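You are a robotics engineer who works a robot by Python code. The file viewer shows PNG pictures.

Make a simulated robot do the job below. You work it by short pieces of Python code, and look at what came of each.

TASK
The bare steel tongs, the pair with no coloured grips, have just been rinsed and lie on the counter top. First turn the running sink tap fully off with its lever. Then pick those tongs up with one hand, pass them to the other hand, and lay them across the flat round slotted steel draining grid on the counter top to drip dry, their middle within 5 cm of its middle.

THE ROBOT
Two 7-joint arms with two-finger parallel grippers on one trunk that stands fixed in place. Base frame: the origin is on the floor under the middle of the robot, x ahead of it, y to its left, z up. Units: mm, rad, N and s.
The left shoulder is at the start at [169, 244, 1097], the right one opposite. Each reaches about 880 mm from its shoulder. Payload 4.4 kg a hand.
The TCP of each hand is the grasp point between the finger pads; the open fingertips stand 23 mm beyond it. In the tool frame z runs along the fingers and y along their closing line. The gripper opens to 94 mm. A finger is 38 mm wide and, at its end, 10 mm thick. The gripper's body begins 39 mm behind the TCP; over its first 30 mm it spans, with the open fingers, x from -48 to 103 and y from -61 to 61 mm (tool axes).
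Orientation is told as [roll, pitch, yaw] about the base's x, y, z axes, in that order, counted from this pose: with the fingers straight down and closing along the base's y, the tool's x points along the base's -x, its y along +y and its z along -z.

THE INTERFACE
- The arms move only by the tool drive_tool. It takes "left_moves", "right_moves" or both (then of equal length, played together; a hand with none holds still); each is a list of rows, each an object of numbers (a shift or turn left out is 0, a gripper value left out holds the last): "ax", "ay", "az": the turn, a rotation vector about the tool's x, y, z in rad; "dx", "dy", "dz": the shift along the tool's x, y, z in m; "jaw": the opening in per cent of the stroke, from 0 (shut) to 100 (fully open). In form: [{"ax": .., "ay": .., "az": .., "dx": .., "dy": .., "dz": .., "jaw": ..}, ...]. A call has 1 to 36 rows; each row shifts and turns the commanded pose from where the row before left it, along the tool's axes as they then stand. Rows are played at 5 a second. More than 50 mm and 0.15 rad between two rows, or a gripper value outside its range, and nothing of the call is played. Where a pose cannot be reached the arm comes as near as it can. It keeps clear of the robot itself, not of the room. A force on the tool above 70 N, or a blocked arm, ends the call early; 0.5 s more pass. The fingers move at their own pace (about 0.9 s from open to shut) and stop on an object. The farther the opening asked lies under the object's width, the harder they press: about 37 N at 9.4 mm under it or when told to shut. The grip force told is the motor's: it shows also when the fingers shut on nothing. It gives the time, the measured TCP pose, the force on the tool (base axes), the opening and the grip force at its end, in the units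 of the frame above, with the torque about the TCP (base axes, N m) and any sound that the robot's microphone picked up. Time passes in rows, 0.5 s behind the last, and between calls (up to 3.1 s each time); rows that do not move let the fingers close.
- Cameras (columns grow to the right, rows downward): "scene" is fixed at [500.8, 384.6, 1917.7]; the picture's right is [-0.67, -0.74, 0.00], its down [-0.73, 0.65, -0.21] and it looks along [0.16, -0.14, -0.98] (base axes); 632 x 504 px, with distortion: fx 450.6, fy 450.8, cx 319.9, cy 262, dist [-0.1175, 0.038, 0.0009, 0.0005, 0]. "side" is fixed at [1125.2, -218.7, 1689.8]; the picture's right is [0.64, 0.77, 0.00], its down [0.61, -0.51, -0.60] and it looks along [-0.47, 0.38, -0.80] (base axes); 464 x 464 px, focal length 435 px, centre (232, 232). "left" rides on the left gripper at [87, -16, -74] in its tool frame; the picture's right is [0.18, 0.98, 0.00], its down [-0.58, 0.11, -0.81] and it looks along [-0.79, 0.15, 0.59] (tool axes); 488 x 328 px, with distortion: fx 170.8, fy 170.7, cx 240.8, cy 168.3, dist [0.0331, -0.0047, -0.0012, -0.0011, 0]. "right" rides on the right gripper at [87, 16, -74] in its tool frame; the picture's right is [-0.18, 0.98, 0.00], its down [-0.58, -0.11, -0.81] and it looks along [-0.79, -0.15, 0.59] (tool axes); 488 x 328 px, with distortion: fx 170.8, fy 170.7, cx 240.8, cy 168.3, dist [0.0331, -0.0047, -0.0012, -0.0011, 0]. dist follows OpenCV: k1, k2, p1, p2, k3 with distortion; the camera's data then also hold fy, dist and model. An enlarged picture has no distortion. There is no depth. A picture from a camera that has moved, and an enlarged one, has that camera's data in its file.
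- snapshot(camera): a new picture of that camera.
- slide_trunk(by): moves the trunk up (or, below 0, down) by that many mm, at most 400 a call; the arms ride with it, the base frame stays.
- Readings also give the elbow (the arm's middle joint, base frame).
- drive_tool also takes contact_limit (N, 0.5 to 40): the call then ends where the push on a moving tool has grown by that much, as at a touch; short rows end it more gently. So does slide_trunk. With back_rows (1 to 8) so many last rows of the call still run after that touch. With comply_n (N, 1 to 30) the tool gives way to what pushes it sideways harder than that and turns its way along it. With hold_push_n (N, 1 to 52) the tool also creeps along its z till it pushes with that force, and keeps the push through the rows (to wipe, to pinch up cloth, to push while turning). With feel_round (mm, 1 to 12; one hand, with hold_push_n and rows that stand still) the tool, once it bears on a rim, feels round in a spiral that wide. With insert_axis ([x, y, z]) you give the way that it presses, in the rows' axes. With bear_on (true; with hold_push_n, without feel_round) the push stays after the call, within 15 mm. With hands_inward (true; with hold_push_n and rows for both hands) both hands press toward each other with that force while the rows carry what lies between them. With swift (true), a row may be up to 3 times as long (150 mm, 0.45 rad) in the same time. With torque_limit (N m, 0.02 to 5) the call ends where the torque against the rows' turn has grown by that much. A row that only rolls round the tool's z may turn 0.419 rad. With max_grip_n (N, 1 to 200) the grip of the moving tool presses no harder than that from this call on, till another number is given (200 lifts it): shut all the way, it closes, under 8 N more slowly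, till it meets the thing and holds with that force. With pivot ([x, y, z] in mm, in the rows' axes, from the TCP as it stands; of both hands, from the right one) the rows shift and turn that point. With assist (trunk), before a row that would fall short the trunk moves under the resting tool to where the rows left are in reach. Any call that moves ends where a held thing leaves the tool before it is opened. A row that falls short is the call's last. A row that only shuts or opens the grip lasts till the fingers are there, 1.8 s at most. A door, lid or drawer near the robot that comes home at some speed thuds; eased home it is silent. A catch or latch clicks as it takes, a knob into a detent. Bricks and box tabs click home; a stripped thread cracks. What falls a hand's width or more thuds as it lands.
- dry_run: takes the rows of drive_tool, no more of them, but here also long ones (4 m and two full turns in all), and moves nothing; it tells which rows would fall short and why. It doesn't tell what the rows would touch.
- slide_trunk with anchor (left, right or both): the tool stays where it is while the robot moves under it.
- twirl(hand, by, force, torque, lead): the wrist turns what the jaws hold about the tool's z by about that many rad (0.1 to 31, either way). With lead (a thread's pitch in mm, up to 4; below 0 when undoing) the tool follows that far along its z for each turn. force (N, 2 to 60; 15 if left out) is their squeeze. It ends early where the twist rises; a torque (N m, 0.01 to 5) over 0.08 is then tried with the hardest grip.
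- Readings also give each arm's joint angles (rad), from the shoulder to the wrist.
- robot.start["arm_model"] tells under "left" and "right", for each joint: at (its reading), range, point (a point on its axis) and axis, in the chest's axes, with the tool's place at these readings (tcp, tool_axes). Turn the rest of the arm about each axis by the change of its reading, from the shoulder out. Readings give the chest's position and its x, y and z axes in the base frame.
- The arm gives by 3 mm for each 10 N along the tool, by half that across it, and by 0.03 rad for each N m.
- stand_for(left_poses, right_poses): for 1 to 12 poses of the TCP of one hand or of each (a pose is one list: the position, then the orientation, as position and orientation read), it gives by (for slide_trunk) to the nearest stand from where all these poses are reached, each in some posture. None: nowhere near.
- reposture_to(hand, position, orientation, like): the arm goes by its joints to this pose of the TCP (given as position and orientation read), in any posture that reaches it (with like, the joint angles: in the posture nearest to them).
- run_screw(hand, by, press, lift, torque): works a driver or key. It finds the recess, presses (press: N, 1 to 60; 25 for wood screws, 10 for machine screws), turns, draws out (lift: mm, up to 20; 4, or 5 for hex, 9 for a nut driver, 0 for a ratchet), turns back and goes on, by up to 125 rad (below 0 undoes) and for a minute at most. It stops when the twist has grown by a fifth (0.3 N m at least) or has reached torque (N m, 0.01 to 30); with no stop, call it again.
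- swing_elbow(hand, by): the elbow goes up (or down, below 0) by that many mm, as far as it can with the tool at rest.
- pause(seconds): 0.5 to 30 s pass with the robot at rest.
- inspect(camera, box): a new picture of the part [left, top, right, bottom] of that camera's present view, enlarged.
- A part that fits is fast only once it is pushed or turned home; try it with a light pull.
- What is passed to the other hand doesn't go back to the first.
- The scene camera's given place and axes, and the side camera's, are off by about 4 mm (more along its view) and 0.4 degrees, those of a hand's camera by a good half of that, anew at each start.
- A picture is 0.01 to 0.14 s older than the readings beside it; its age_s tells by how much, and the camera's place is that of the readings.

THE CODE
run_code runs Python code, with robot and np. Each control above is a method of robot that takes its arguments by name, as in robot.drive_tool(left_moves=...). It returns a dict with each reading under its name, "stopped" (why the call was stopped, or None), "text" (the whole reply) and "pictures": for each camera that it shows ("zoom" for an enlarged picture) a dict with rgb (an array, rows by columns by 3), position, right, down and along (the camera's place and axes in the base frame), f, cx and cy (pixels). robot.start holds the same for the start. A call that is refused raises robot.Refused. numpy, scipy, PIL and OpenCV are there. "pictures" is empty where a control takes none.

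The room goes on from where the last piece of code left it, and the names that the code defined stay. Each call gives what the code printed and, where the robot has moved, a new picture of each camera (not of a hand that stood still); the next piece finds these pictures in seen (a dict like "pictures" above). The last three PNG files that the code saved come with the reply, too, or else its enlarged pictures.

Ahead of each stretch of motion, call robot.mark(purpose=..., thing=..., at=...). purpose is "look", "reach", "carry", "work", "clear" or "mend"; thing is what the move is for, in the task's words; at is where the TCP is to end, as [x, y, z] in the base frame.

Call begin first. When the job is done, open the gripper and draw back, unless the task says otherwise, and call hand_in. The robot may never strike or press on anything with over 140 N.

Request:
begin()

```text
The code runs in /workdir/runs/start0.
time_s: 0.0
left_position: [407.1, 488.8, 1118.4]
left_orientation: [0.001, 0.0, -0.001]
left_contact_force: [0.7, -0.7, -0.5]
left_ft_torque: [0.03, -0.04, -0.02]
left_width: 93.9
left_gripper_force: 0.1
left_joint angles: [-0.45, 1.459, 1.51, 2.19, 1.944, -2.011, 0.522]
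left_elbow: [126.8, 616.8, 1122.9]
right_position: [458.9, -11.2, 1093.6]
right_orientation: [0.0, -0.001, 0.0]
right_contact_force: [-0.4, 0.2, -0.1]
right_ft_torque: [-0.02, 0.03, -0.02]
right_width: 93.8
right_gripper_force: 0.1
right_joint angles: [2.004, 0.721, -0.812, 2.253, -1.244, 1.929, -1.107]
right_elbow: [577.0, -312.0, 1125.1]
trunk travel left (down, up): [-109.0, 280.0]
chest position: [159.5, -0.7, 1100.9]
chest axes: [[0.8683, 0.0003, -0.4961], [-0.0004, 1.0, 0.0], [0.4961, 0.0002, 0.8683]]
at 0 s; pictures: scene, right, left, side
```

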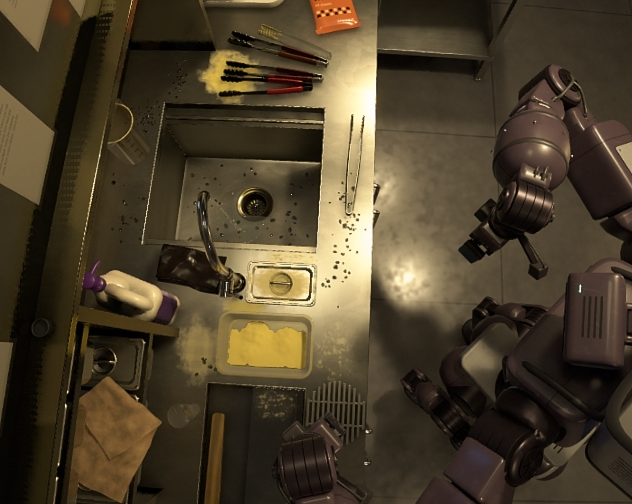

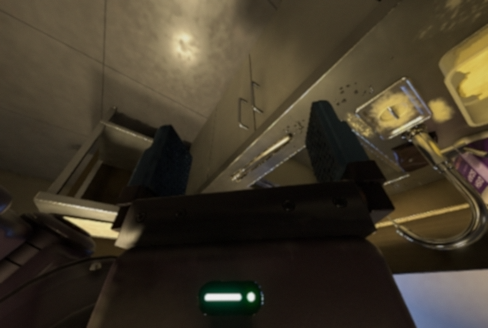

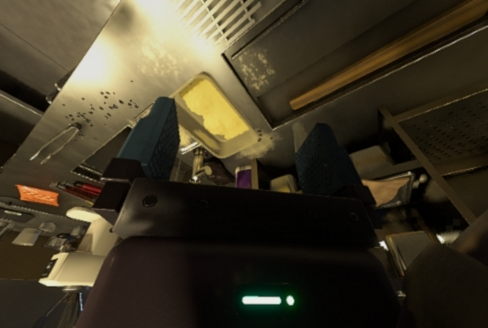

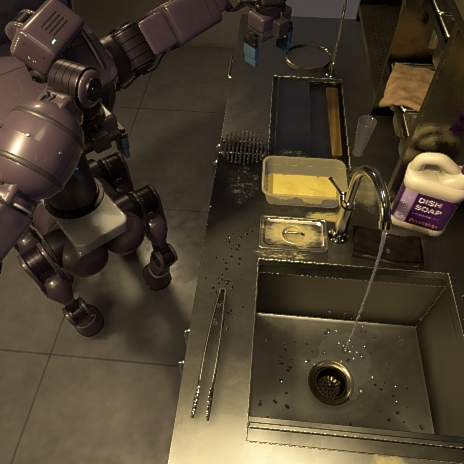

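```python
import json
from PIL import Image
print({k:(v if k not in('pictures',) else list(v)) for k,v in robot.start.items()})
for c,p in robot.start['pictures'].items():
    print(c,{k:v for k,v in p.items() if k!='rgb'})
a=robot.inspect(camera='side',box=[310,150,410,250])
b=robot.inspect(camera='scene',box=[175,180,295,310])
c=robot.inspect(camera='side',box=[150,280,290,430])
for n,r in zip('abc',(a,b,c)):
    z=r['pictures']['zoom'];print({k:v for k,v in z.items() if k!='rgb'},z['rgb'].shape)
```

```text
{'stopped': None, 'text': 'time_s: 0.0\nleft_position: [407.1, 488.8, 1118.4]\nleft_orientation: [0.001, 0.0, -0.001]\nleft_contact_force: [0.7, -0.7, -0.5]\nleft_ft_torque: [0.03, -0.04, -0.02]\nleft_width: 93.9\nleft_gripper_force: 0.1\nleft_joint angles: [-0.45, 1.459, 1.51, 2.19, 1.944, -2.011, 0.522]\nleft_elbow: [126.8, 616.8, 1122.9]\nright_position: [458.9, -11.2, 1093.6]\nright_orientation: [0.0, -0.001, 0.0]\nright_contact_force: [-0.4, 0.2, -0.1]\nright_ft_torque: [-0.02, 0.03, -0.02]\nright_width: 93.8\nright_gripper_force: 0.1\nright_joint angles: [2.004, 0.721, -0.812, 2.253, -1.244, 1.929, -1.107]\nright_elbow: [577.0, -312.0, 1125.1]\ntrunk travel left (down, up): [-109.0, 280.0]\nchest position: [159.5, -0.7, 1100.9]\nchest axes: [[0.8683, 0.0003, -0.4961], [-0.0004, 1.0, 0.0], [0.4961, 0.0002, 0.8683]]', 'time_s': 0.0, 'left_position': [407.1, 488.8, 1118.4], 'left_orientation': [0.001, 0.0, -0.001], 'left_contact_force': [0.7, -0.7, -0.5], 'left_ft_torque': [0.03, -0.04, -0.02], 'left_width': 93.9, 'left_gripper_force': 0.1, 'left_joint angles': [-0.45, 1.459, 1.51, 2.19, 1.944, -2.011, 0.522], 'left_elbow': [126.8, 616.8, 1122.9], 'right_position': [458.9, -11.2, 1093.6], 'right_orientation': [0.0, -0.001, 0.0], 'right_contact_force': [-0.4, 0.2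, -0.1], 'right_ft_torque': [-0.02, 0.03, -0.02], 'right_width': 93.8, 'right_gripper_force': 0.1, 'right_joint angles': [2.004, 0.721, -0.812, 2.253, -1.244, 1.929, -1.107], 'right_elbow': [577.0, -312.0, 1125.1], 'trunk travel left (down, up)': [-109.0, 280.0], 'chest position': [159.5, -0.7, 1100.9], 'chest axes': [[0.8683, 0.0003, -0.4961], [-0.0004, 1.0, 0.0], [0.4961, 0.0002, 0.8683]], 'pictures': ['scene', 'right', 'left', 'side'], 'arm_model': {'left': {'at': [-0.45029, 1.45875, 1.50919, 2.19039, 1.94499, -2.0101, 0.52168], 'range': [[-1.15192, 2.96706], [-0.40143, 2.56563], [-2.56563, 2.56563], [0.03491, 2.51327], [-2.86234, 2.86234], [-2.00713, 2.00713], [-3.00197, 3.00197]], 'point': [[20.0, 170.8, 0.0], [10.5, 244.1, 2.1], [-9.1, 354.4, -6.2], [-40.4, 616.4, 2.3], [15.5, 594.6, 100.5], [126.0, 488.6, 278.8], [153.3, 488.6, 231.0]], 'axis': [[0.0, -0.9553, -0.2955], [0.9003, 0.1286, -0.4158], [0.1744, -0.9819, 0.0737], [0.874, 0.1198, -0.4709], [-0.4705, 0.4509, -0.7585], [-0.4324, -0.8671, -0.2472], [-0.4961, -0.0001, 0.8683]], 'slides': [False, False, False, False, False, False, False], 'tcp': [206.4, 488.6, 138.1], 'tool_axes': [[-0.8683, -0.0004, -0.4961], [-0.0004, 1.0, -0.0001], [0.4961, 0.0001, -0.8683]]}, 'right': {'at': [2.00434, 0.71995, -0.81245, 2.25305, -1.24459, 1.92859, -1.10584], 'range': [[-1.15192, 2.96706], [-0.40143, 2.56563], [-2.56563, 2.56563], [0.03491, 2.51327], [-2.86234, 2.86234], [-2.00713, 2.00713], [-3.00197, 3.00197]], 'point': [[20.0, -170.8, 0.0], [39.8, -235.6, 29.6], [132.9, -266.6, 84.3], [349.4, -312.0, 228.4], [309.9, -209.1, 261.4], [183.4, -12.3, 283.9], [210.6, -12.3, 236.1]], 'axis': [[0.0, -0.9553, 0.2955], [0.42, -0.2682, -0.867], [0.8286, -0.2762, 0.4869], [-0.5594, -0.4401, 0.7024], [-0.5382, 0.8373, 0.0959], [-0.7764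, -0.4483, -0.443], [0.4956, -0.0001, -0.8686]], 'slides': [False, False, False, False, False, False, False], 'tcp': [263.7, -12.3, 143.2], 'tool_axes': [[-0.8686, 0.0, -0.4956], [0.0001, 1.0, -0.0001], [0.4956, -0.0001, -0.8686]]}}}
scene {'position': array([ 500.8,  384.6, 1917.7]), 'right': array([-0.6695, -0.7428,  0.    ]), 'down': array([-0.7263,  0.6545, -0.2101]), 'along': array([ 0.156 , -0.1406, -0.9777]), 'f': 450.6, 'cx': 319.9, 'cy': 262.0, 'fy': 450.8, 'dist': array([-0.1175,  0.038 ,  0.0009,  0.0005,  0.    ]), 'model': 'radial', 'age_s': 0.134}
right {'position': array([ 371.3,    3. , 1166.7]), 'right': array([ 1.835e-01,  9.830e-01, -8.000e-04]), 'down': array([ 0.5815, -0.1079,  0.8064]), 'along': array([ 0.7926, -0.1485, -0.5914]), 'f': 170.8, 'cx': 240.8, 'cy': 168.3, 'fy': 170.7, 'dist': array([ 0.0331, -0.0047, -0.0012, -0.0011,  0.    ]), 'model': 'radial', 'age_s': 0.134}
left {'position': array([ 320.5,  472.4, 1192.9]), 'right': array([-1.862e-01,  9.825e-01,  3.000e-04]), 'down': array([0.5803, 0.1097, 0.807 ]), 'along': array([ 0.7928,  0.1504, -0.5906]), 'f': 170.8, 'cx': 240.8, 'cy': 168.3, 'fy': 170.7, 'dist': array([ 0.0331, -0.0047, -0.0012, -0.0011,  0.    ]), 'model': 'radial', 'age_s': 0.118}
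side {'position': array([1125.2, -218.7, 1689.8]), 'right': array([0.636 , 0.7717, 0.    ]), 'down': array([ 0.6145, -0.5064, -0.605 ]), 'along': array([-0.4668,  0.3848, -0.7963]), 'f': 435.1, 'cx': 232.0, 'cy': 232.0, 'age_s': 0.13}
{'position': array([1125.2, -218.7, 1689.8]), 'right': array([0.636 , 0.7717, 0.    ]), 'down': array([ 0.6145, -0.5064, -0.605 ]), 'along': array([-0.4668,  0.3848, -0.7963]), 'f': 2018.9, 'cx': -361.9, 'cy': 380.5, 'age_s': 0.13} (464, 464, 3)
{'position': array([ 500.8,  384.6, 1917.7]), 'right': array([-0.6695, -0.7428,  0.    ]), 'down': array([-0.7263,  0.6545, -0.2101]), 'along': array([ 0.156 , -0.1406, -0.9777]), 'f': 1721.7, 'cx': 645.1, 'cy': 318.6, 'age_s': 0.134} (504, 632, 3)
{'position': array([1125.2, -218.7, 1689.8]), 'right': array([0.636 , 0.7717, 0.    ]), 'down': array([ 0.6145, -0.5064, -0.605 ]), 'along': array([-0.4668,  0.3848, -0.7963]), 'f': 1345.9, 'cx': 269.1, 'cy': -148.5, 'age_s': 0.13} (464, 464, 3)
at 0 s; pictures: 002_zoom.png, 003_zoom.png, 004_zoom.png
```

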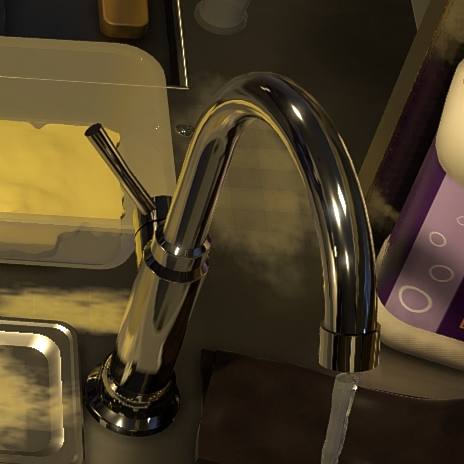

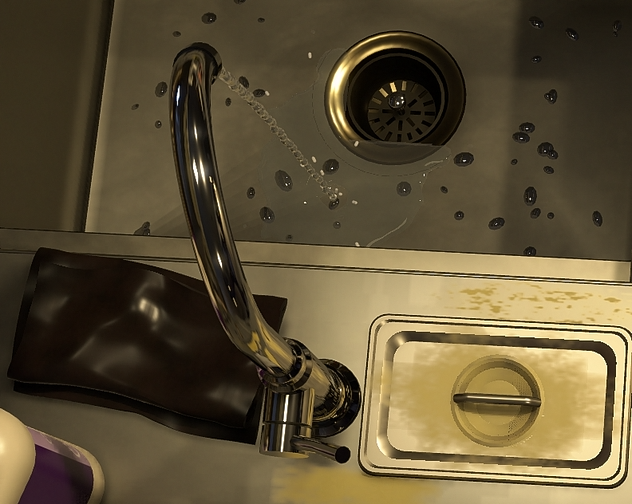

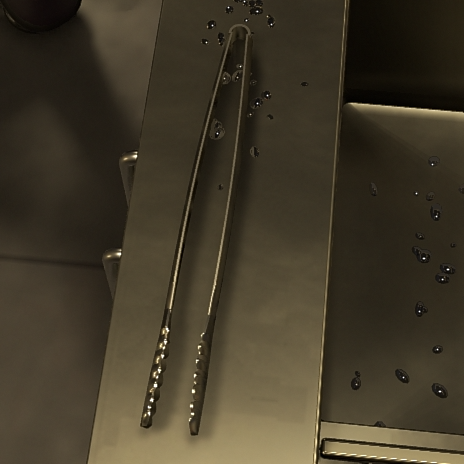

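```python
import cv2
from scipy.spatial.transform import Rotation as Rot
np.set_printoptions(precision=3,suppress=True,linewidth=160)
def ray(p,u,v):
    fy=p.get('fy',p['f'])
    if 'dist' in p and p['dist'] is not None:
        K=np.array([[p['f'],0,p['cx']],[0,fy,p['cy']],[0,0,1]])
        x,y=cv2.undistortPointsIter(np.array([[[u,v]]],float),K,np.array(p['dist'],float),None,None,(3,100,1e-9))[0,0]
    else: x,y=(u-p['cx'])/p['f'],(v-p['cy'])/fy
    d=x*np.array(p['right'])+y*np.array(p['down'])+np.array(p['along'])
    return np.array(p['position'],float),d/np.linalg.norm(d)
def tri(*obs):
    A=np.zeros((3,3));b=np.zeros(3);rs=[]
    for p,u,v in obs:
        o,d=ray(p,u,v);M=np.eye(3)-np.outer(d,d);A+=M;b+=M@o;rs.append((o,M))
    X=np.linalg.solve(A,b)
    return X,[round(float(np.linalg.norm(M@(X-o))),1) for o,M in rs]
def onz(p,u,v,z):
    o,d=ray(p,u,v);return o+d*(z-o[2])/d[2]
def proj(p,X):
    X=np.array(X,float)-np.array(p['position'])
    x,y,z=X@np.array(p['right']),X@np.array(p['down']),X@np.array(p['along'])
    x/=z;y/=z
    if 'dist' in p and p['dist'] is not None:
        k1,k2,p1,p2,k3=p['dist'];r2=x*x+y*y;s=1+k1*r2+k2*r2*r2+k3*r2**3
        x,y=x*s+2*p1*x*y+p2*(r2+2*x*x),y*s+p1*(r2+2*y*y)+2*p2*x*y
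    return np.array([p['f']*x+p['cx'],p.get('fy',p['f'])*y+p['cy']])
def zoom(cam,box,name=None,gam=1.0,up=1):
    z=robot.inspect(camera=cam,box=box)['pictures']['zoom']
    if name: save(z['rgb'],name,gam,up)
    return z
def save(rgb,name,gam=1.0,up=1):
    im=(255*(np.array(rgb)/255.)**gam).astype(np.uint8)
    if up!=1: im=cv2.resize(im,None,fx=up,fy=up,interpolation=cv2.INTER_CUBIC)
    Image.fromarray(im).save(name+'.png')
Za,Zb,Zc=[r['pictures']['zoom'] for r in (a,b,c)]
Z1=zoom('side',[318,168,378,248],'z1',0.6,2)
Z2=zoom('scene',[205,258,265,308],'z2',0.6,2)
Z3=zoom('scene',[300,105,410,225],'z3',1.0,1)
for z in (Z1,Z2,Z3): print(z['rgb'].shape,z['f'],z['cx'],z['cy'])
```

```text
(464, 464, 3) 2523.6 -440.8 371.2
(504, 632, 3) 4501.3 1170.1 40.8
(504, 632, 3) 1846.4 169.2 655.9
at 0 s; pictures: z1.png, z2.png, z3.png
```

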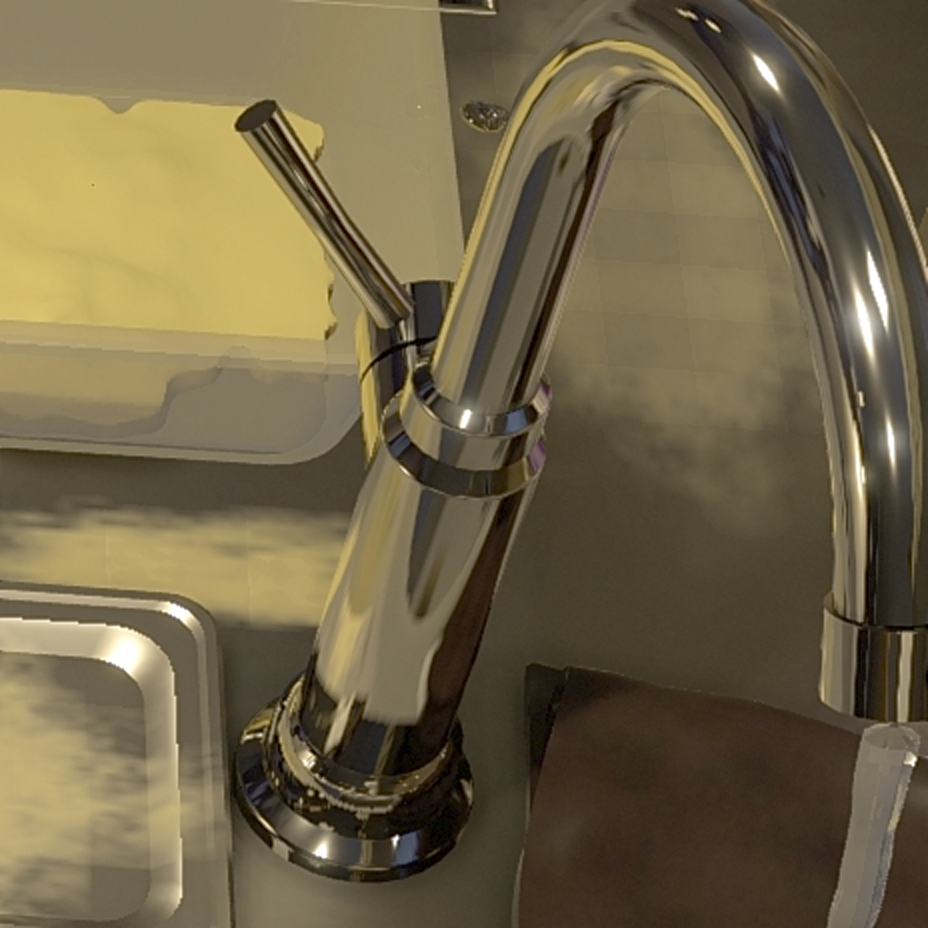

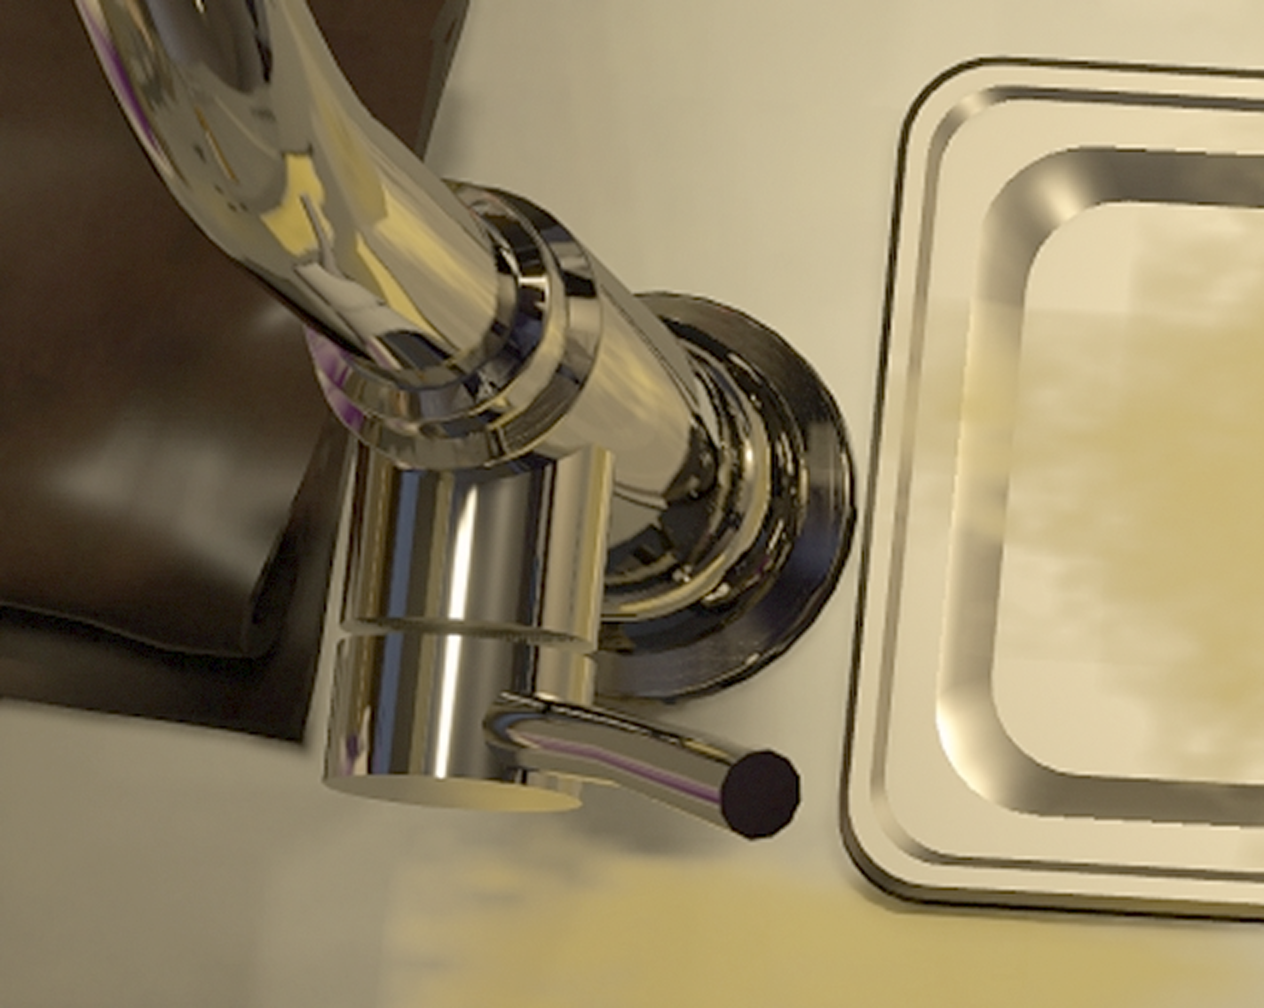

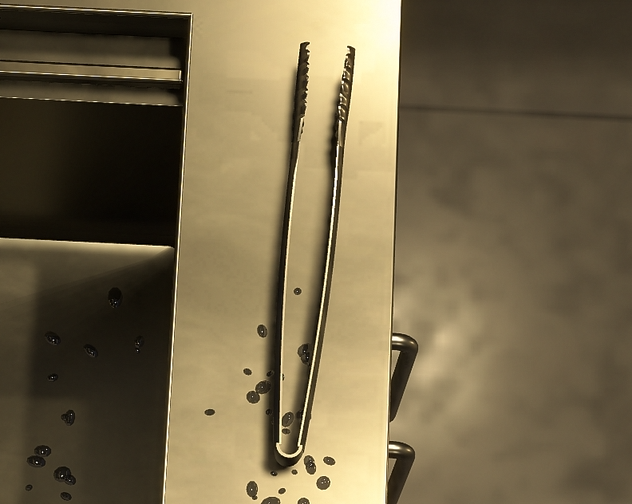

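```python
S=robot.start['pictures']
tip=tri((Z1,256/2,116/2),(Z2,760/2,794/2));print('tip',tip)
root=tri((Z1,394/2,314/2),(Z2,518/2,728/2));print('root',root)
base=tri((Z1,354/2,785/2),(Z2,655/2,495/2));print('base',base)
print('collar',tri((Z1,474/2,400/2),(Z2,437/2,310/2)))
print('tong hinge',tri((Zc,240,27),(Z3,289,456)))
print('tong tip sink',tri((Zc,194,433),(Z3,305,43)))
print('tong tip edge',tri((Zc,145,427),(Z3,351,46)))
print('drop',tri((Zc,304,84),(Z3,210,412)),tri((Zc,220,187),(Z3,297,291)),tri((Zc,254,152),(Z3,262,331)))
print('spout',tri((Za,349,365),(Zb,200,65)))
Z4=zoom('scene',[290,368,380,452],'z4',0.7,1)
Z5=zoom('side',[205,112,283,190],'z5',0.6,2)
Z6=zoom('left',[170,125,250,195],'z6',0.6,2)
```

```text
tip (array([711.998, 424.922, 943.59 ]), [0.6, 0.6])
root (array([745.717, 442.336, 899.796]), [0.7, 0.7])
base (array([783.183, 417.256, 794.396]), [0.3, 0.3])
collar (array([782.762, 417.66 , 923.118]), [0.5, 0.5])
tong hinge (array([722.753,  84.164, 811.118]), [0.6, 0.6])
tong tip sink (array([ 926.738, -117.651,  809.08 ]), [1.8, 1.8])
tong tip edge (array([ 904.689, -138.858,  808.996]), [1.7, 1.7])
drop (array([782.064,  96.788, 792.87 ]), [0.7, 0.7]) (array([805.597,  -1.002, 792.662]), [0.8, 0.8]) (array([800.385,  34.393, 792.427]), [0.5, 0.5])
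spout (array([ 915.146,  341.818, 1017.971]), [0.1, 0.1])
at 0 s; pictures: z4.png, z5.png, z6.png
```

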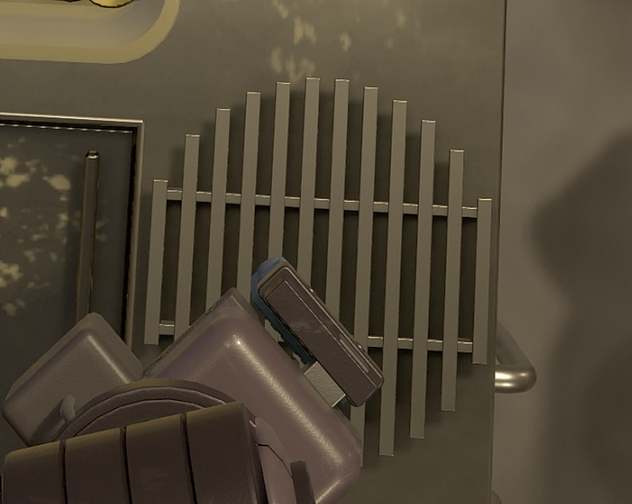

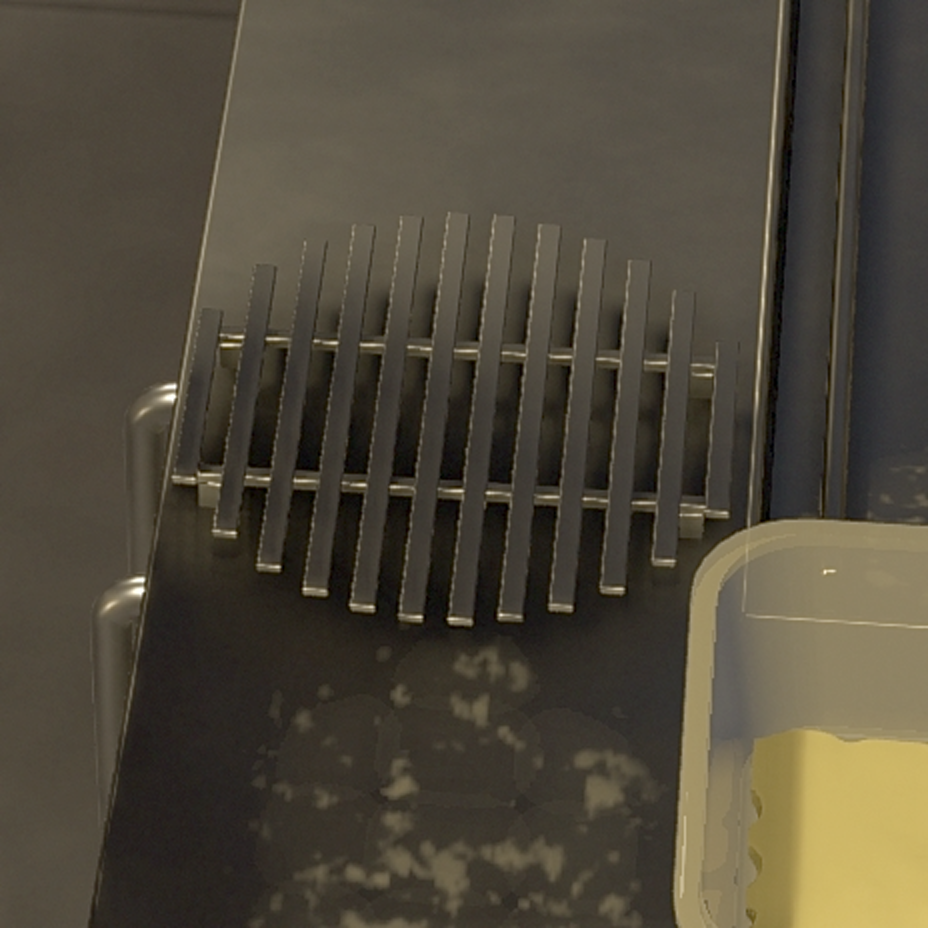

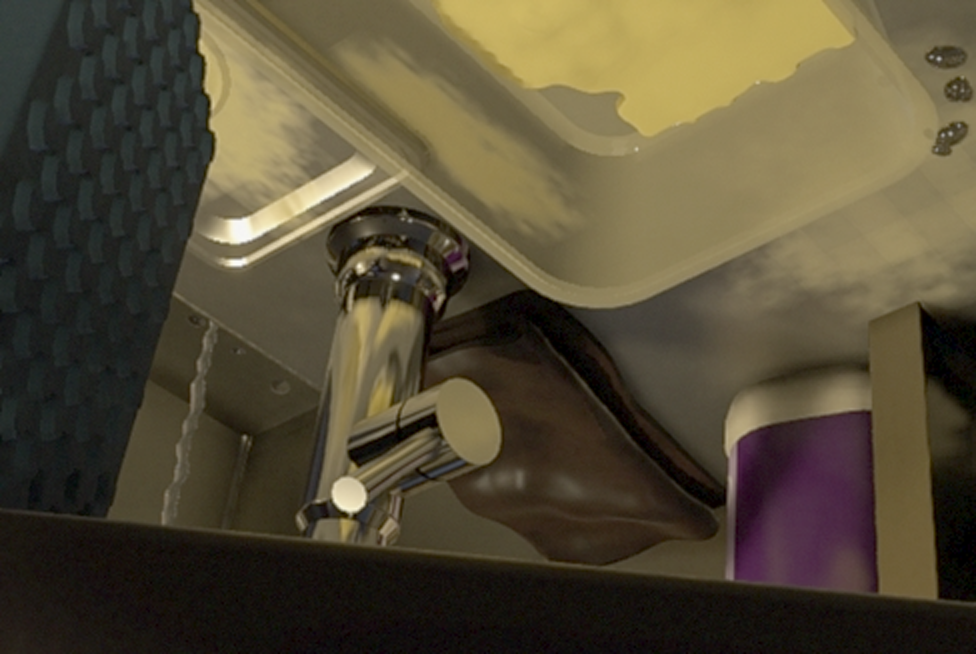

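```python
tip=tri((Z1,256/2,116/2),(Z2,760/2,794/2),(Z6,349/2,495/2));print('tip',tip)
hubend=tri((Z2,453/2,792/2),(Z6,469/2,421/2));print('hubend',hubend)
for z in (hubend[0][2],):
    print('hub seam',onz(Z2,342/2,630/2,z),onz(Z2,597/2,652/2,z),'end',onz(Z2,324/2,780/2,z),onz(Z2,582/2,803/2,z),'start',onz(Z2,358/2,445/2,z),onz(Z2,613/2,455/2,z))
# counter edge
e1=onz(Z3,401,5,792);e2=onz(Z4,492,480,792);print(e1,e2,(e1-e2)/np.linalg.norm(e1-e2))
e3=onz(Zc,90,460,792);e4=onz(Z5,243/2,2,792);print(e3,e4,(e3-e4)/np.linalg.norm(e3-e4))
# grid
print(tri((Z4,485,199),(Z5,184/2,479/2)),tri((Z4,161,181),(Z5,718/2,513/2)),tri((Z4,480,363),(Z5,212/2,310/2)),tri((Z4,152,344),(Z5,727/2,342/2)))
print(tri((Z4,342,80),(Z5,411/2,617/2)),tri((Z4,313,78),(Z5,460/2,620/2)),tri((Z4,386,455),(Z5,364/2,226/2)))
save(S['scene']['rgb'],'s',0.6,2);save(S['side']['rgb'],'d',0.6,2)
```

```text
tip (array([712.706, 424.552, 946.555]), [2.0, 1.1, 2.0])
hubend (array([746.613, 453.649, 895.442]), [0.4, 0.4])
hub seam [769.506 450.796 895.442] [747.974 430.709 895.442] end [757.491 463.306 895.442] [735.723 443.101 895.442] start [784.92  435.776 895.442] [764.364 414.713 895.442]
[ 909.39  -194.148  792.   ] [270.362 447.303 792.   ] [ 0.706 -0.708  0.   ]
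[ 895.587 -174.089  792.   ] [205.339 511.611 792.   ] [ 0.709 -0.705  0.   ]
(array([352.84 , 374.17 , 801.434]), [0.6, 0.6]) (array([447.485, 468.482, 802.142]), [0.5, 0.5]) (array([307.642, 419.434, 801.348]), [0.6, 0.6]) (array([402.153, 513.208, 802.22 ]), [0.9, 0.9])
(array([427.174, 385.853, 802.114]), [0.6, 0.6]) (array([435.826, 394.234, 802.406]), [0.6, 0.6]) (array([307.075, 471.412, 800.925]), [1.0, 1.0])
at 0 s; pictures: s.png, d.png
```

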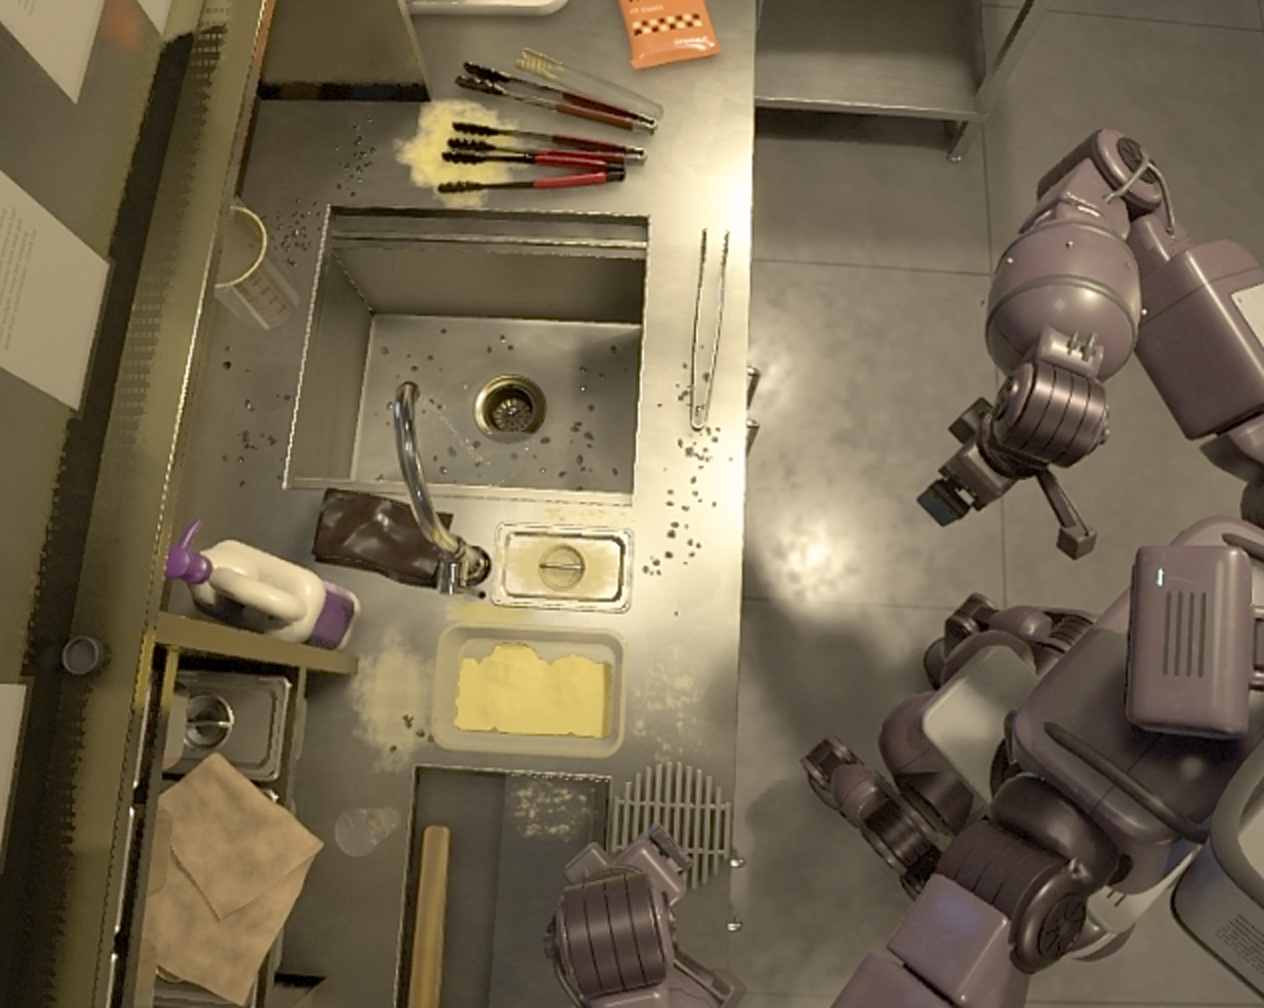

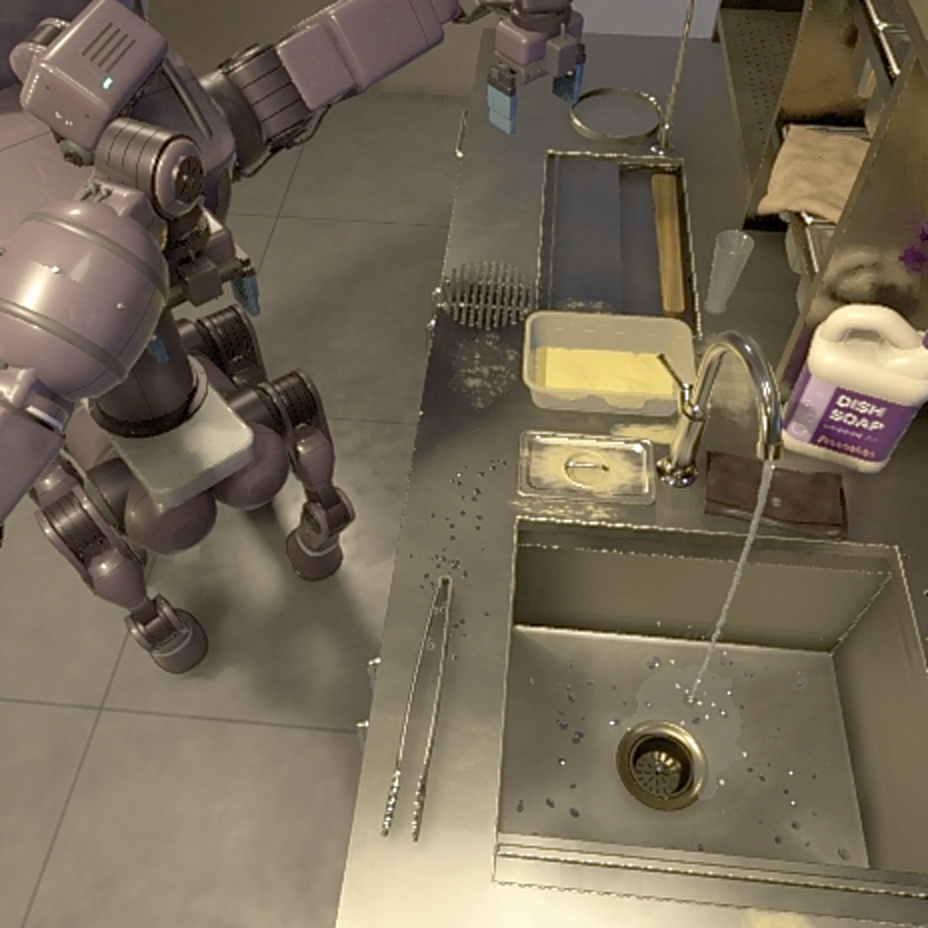

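```python
Z7=zoom('side',[228,0,305,77],'z7',0.55,2)
Z8=zoom('right',[222,120,302,190],'z8',0.8,2)
Z9=zoom('side',[55,85,145,190],'z9',0.5,2)
```

```text
at 0 s; pictures: z7.png, z8.png, z9.png
```

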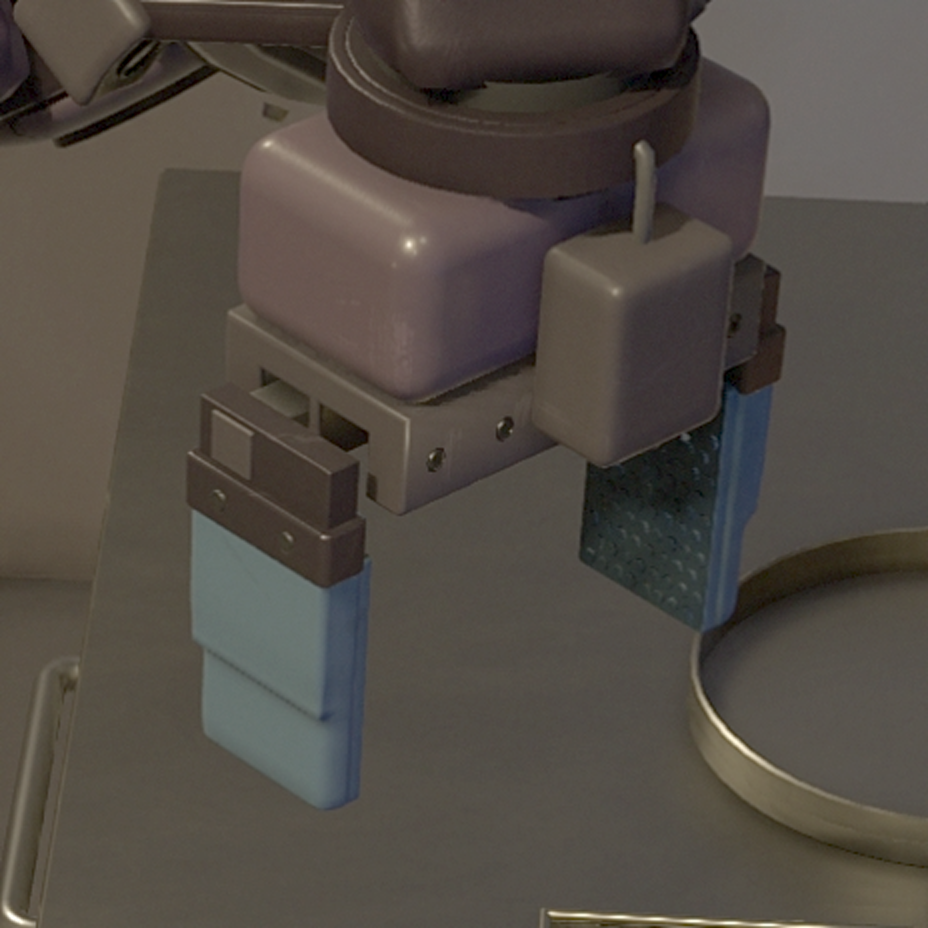

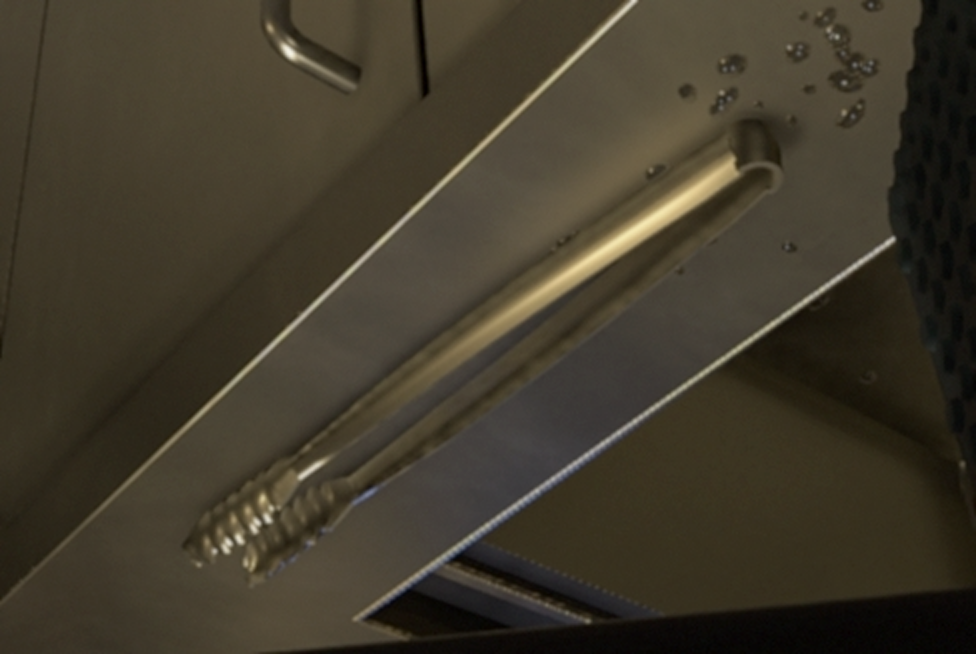

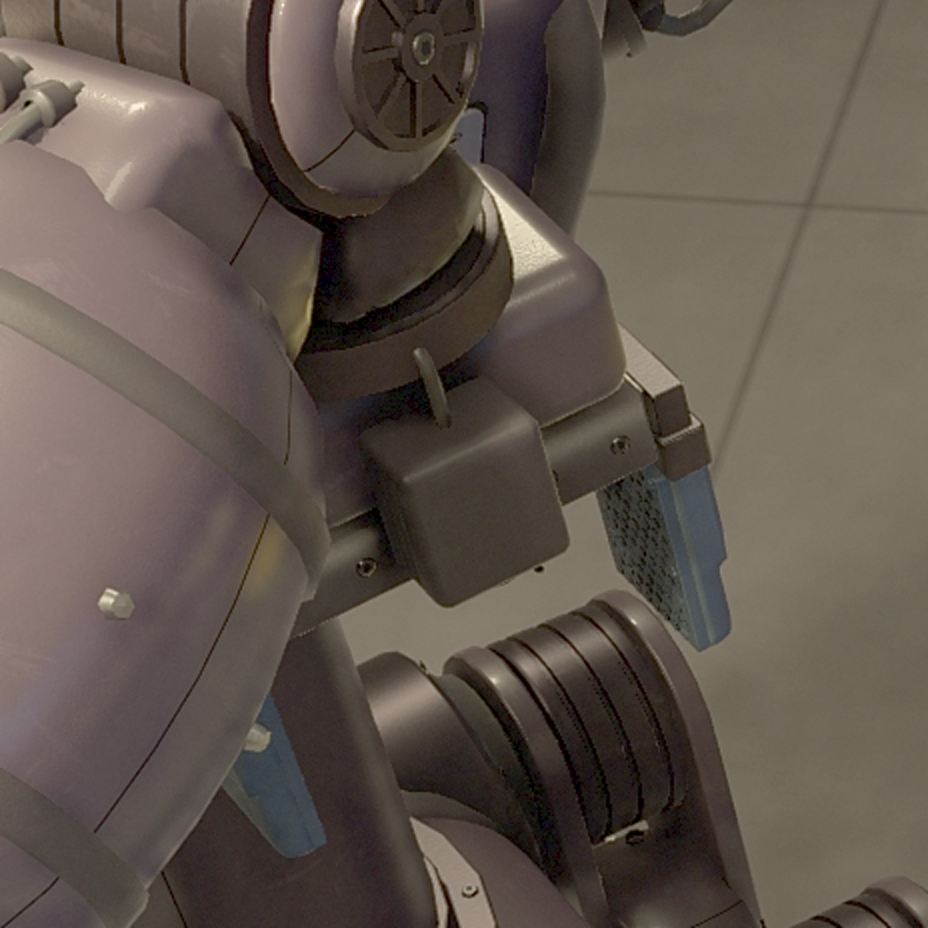

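```python
R0=np.diag([-1.,1,-1])
U=np.array([1,-1,0])/2**.5;N=np.array([1,1,0])/2**.5;ZZ=np.array([0,0,1.])
def unz(p): p=np.array(p);return np.array([p@U,p@N,p[2]])
def xyz(u,n,z): return u*U+n*N+z*ZZ
def RM(r,p,y,deg=True): return Rot.from_euler('xyz',[r,p,y],degrees=deg).as_matrix()@R0
def rpy(R): return Rot.from_matrix(R@R0).as_euler('xyz')
last=dict(robot.start)
def pose(h): return np.array(last[h+'_position'],float),RM(*last[h+'_orientation'],deg=False)
def rows_from(p,R,poses):
    out=[]
    for q in poses:
        d=R.T@(q[0]-p)/1000;a=Rot.from_matrix(R.T@q[1]).as_rotvec()
        r=dict(dx=float(d[0]),dy=float(d[1]),dz=float(d[2]),ax=float(a[0]),ay=float(a[1]),az=float(a[2]))
        if len(q)>2 and q[2] is not None: r['jaw']=float(q[2])
        out.append(r);p,R=q[0],q[1]
    return out
def ease(t,a=0.25):
    t=min(max(t,0),1);v=1/(1-a)
    return v*t*t/(2*a) if t<a else (1-v*(1-t)**2/(2*a) if t>1-a else v*(t-a/2))
def slerp(Ra,Rb,s): return Ra@Rot.from_rotvec(s*Rot.from_matrix(Ra.T@Rb).as_rotvec()).as_matrix()
def bez(P,s):
    P=[np.array(p,float) for p in P]
    while len(P)>1:P=[a+(b-a)*s for a,b in zip(P,P[1:])]
    return P[0]
def curve(P,Ra,Rb,n,jaw=None,rw=(0,1)):
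    ss=np.linspace(0,1,300);pts=np.array([bez(P,s) for s in ss]);L=np.r_[0,np.cumsum(np.linalg.norm(np.diff(pts,axis=0),axis=1))]+ss*1e-6
    out=[]
    for i in range(1,n+1):
        t=i/n;s=np.interp(ease(t)*L[-1],L,ss)
        j=None if jaw is None else (jaw if np.isscalar(jaw) else jaw[0]+(jaw[1]-jaw[0])*min(1,t/0.6))
        out.append((bez(P,s),slerp(Ra,Rb,ease((t-rw[0])/(rw[1]-rw[0]))),j))
    return out
def mx(rows): return max(np.linalg.norm([r['dx'],r['dy'],r['dz']]) for r in rows),max(np.linalg.norm([r['ax'],r['ay'],r['az']]) for r in rows)
def drive(**k):
    r=robot.drive_tool(**k);last.update({a:b for a,b in r.items() if a!='pictures'});print(r['text']);return r
print('tip',unz(tip[0]),'root',unz(root[0]),'hub',unz(hubend[0]))
print('container', [unz(tri((S['scene'],a/2,b/2),(S['side'],c/2,d/2))[0]) for a,b,c,d in [(622,634,529,404),(441,628,700,412),(618,752,528,317),(436,746,689,321)]])
print('lid handle',unz(tri((S['scene'],561/2,565/2),(S['side'],588/2,464/2))[0]))
HN,HZ,LU=848.8,890.,208.5
Rt=RM(0,-55,45)
def lever(th,r=52):
    t=np.radians(th);c=xyz(LU,HN-r*np.sin(t)-5*np.cos(t),HZ+r*np.cos(t)-5*np.sin(t))
    return c-Rt@np.array([-19,0,23.])
pre=lever(39)-25*Rt[:,2]-8*ZZ
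pl,Rl=pose('left')
path=curve([pl,pre-110*Rt[:,2],pre],Rl,Rt,15,jaw=(100,0),rw=(0,.9))
rows=rows_from(pl,Rl,path);print(mx(rows),pre,lever(39),lever(0))
rr=rows_from(pl,Rl,path+[(lever(t),Rt) for t in (39,20,0,-10)])
print(robot.dry_run(left_moves=rr)['text'])
```

```text
tip [203.756 804.162 946.555] root [214.523 840.081 899.796] hub [207.157 848.714 895.442]
container [array([180.426, 653.403, 814.888]), array([175.399, 877.078, 817.577]), array([ 40.253, 646.614, 839.911]), array([ 34.888, 864.503, 846.954])]
lid handle [263.798 734.509 802.167]
(np.float64(0.03263144764926289), np.float64(0.1205759823525675)) [686.228 391.364 931.233] [700.708 405.845 924.893] [723.06  428.197 939.628]
every row is in reach
at 0 s; pictures: scene, side
```

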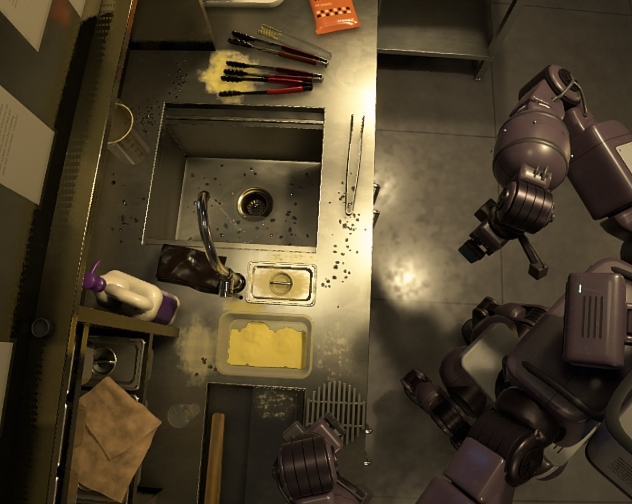

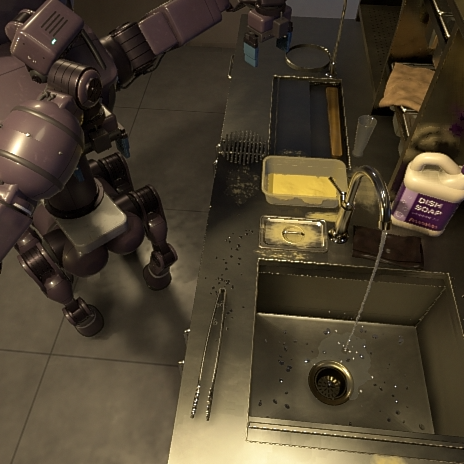

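```python
robot.mark(purpose='reach',thing='sink tap lever',at=[float(x) for x in pre])
r=drive(left_moves=rows)
Z1b=zoom('side',[300,155,378,233],'z1',0.6,2)
Z2b=zoom('scene',[200,255,290,325],'z2',0.6,2)
pl,Rl=pose('left')
for Z in (Z1b,Z2b): print([2*proj(Z,pl+Rl@np.array([-19,y,23])) for y in (-10,0,10)])
```

```text
time_s: 3.5
left_position: [686.4, 390.9, 931.5]
left_orientation: [0.003, -0.965, 0.781]
left_contact_force: [-0.2, 0.1, 0.0]
left_ft_torque: [0.0, -0.01, 0.0]
left_width: 0.0
left_gripper_force: 28.6
left_joint angles: [-0.867, 2.321, 1.052, 2.018, 0.7, -1.389, 2.128]
left_elbow: [396.9, 521.9, 1205.3]
right_position: [458.9, -11.2, 1093.8]
right_orientation: [0.0, -0.001, 0.0]
right_contact_force: [0.0, -0.9, -0.8]
right_ft_torque: [0.01, -0.05, -0.03]
right_width: 93.8
right_gripper_force: 0.0
right_joint angles: [2.002, 0.719, -0.813, 2.253, -1.246, 1.929, -1.108]
right_elbow: [577.4, -313.8, 1124.5]
left joints allow a turn about the tool's z of: [5.411, -0.873]
trunk travel left (down, up): [-109.0, 280.0]
chest position: [158.1, -0.2, 1100.7]
chest axes: [[0.8695, 0.0, -0.494], [0.0, 1.0, 0.0], [0.494, 0.0, 0.8695]]
[array([292.755, 360.991]), array([291.262, 324.684]), array([289.787, 288.794])]
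[array([683.848, 519.621]), array([678.336, 582.018]), array([672.799, 644.682])]
at 4 s; pictures: scene, left, side, z1.png, z2.png
```

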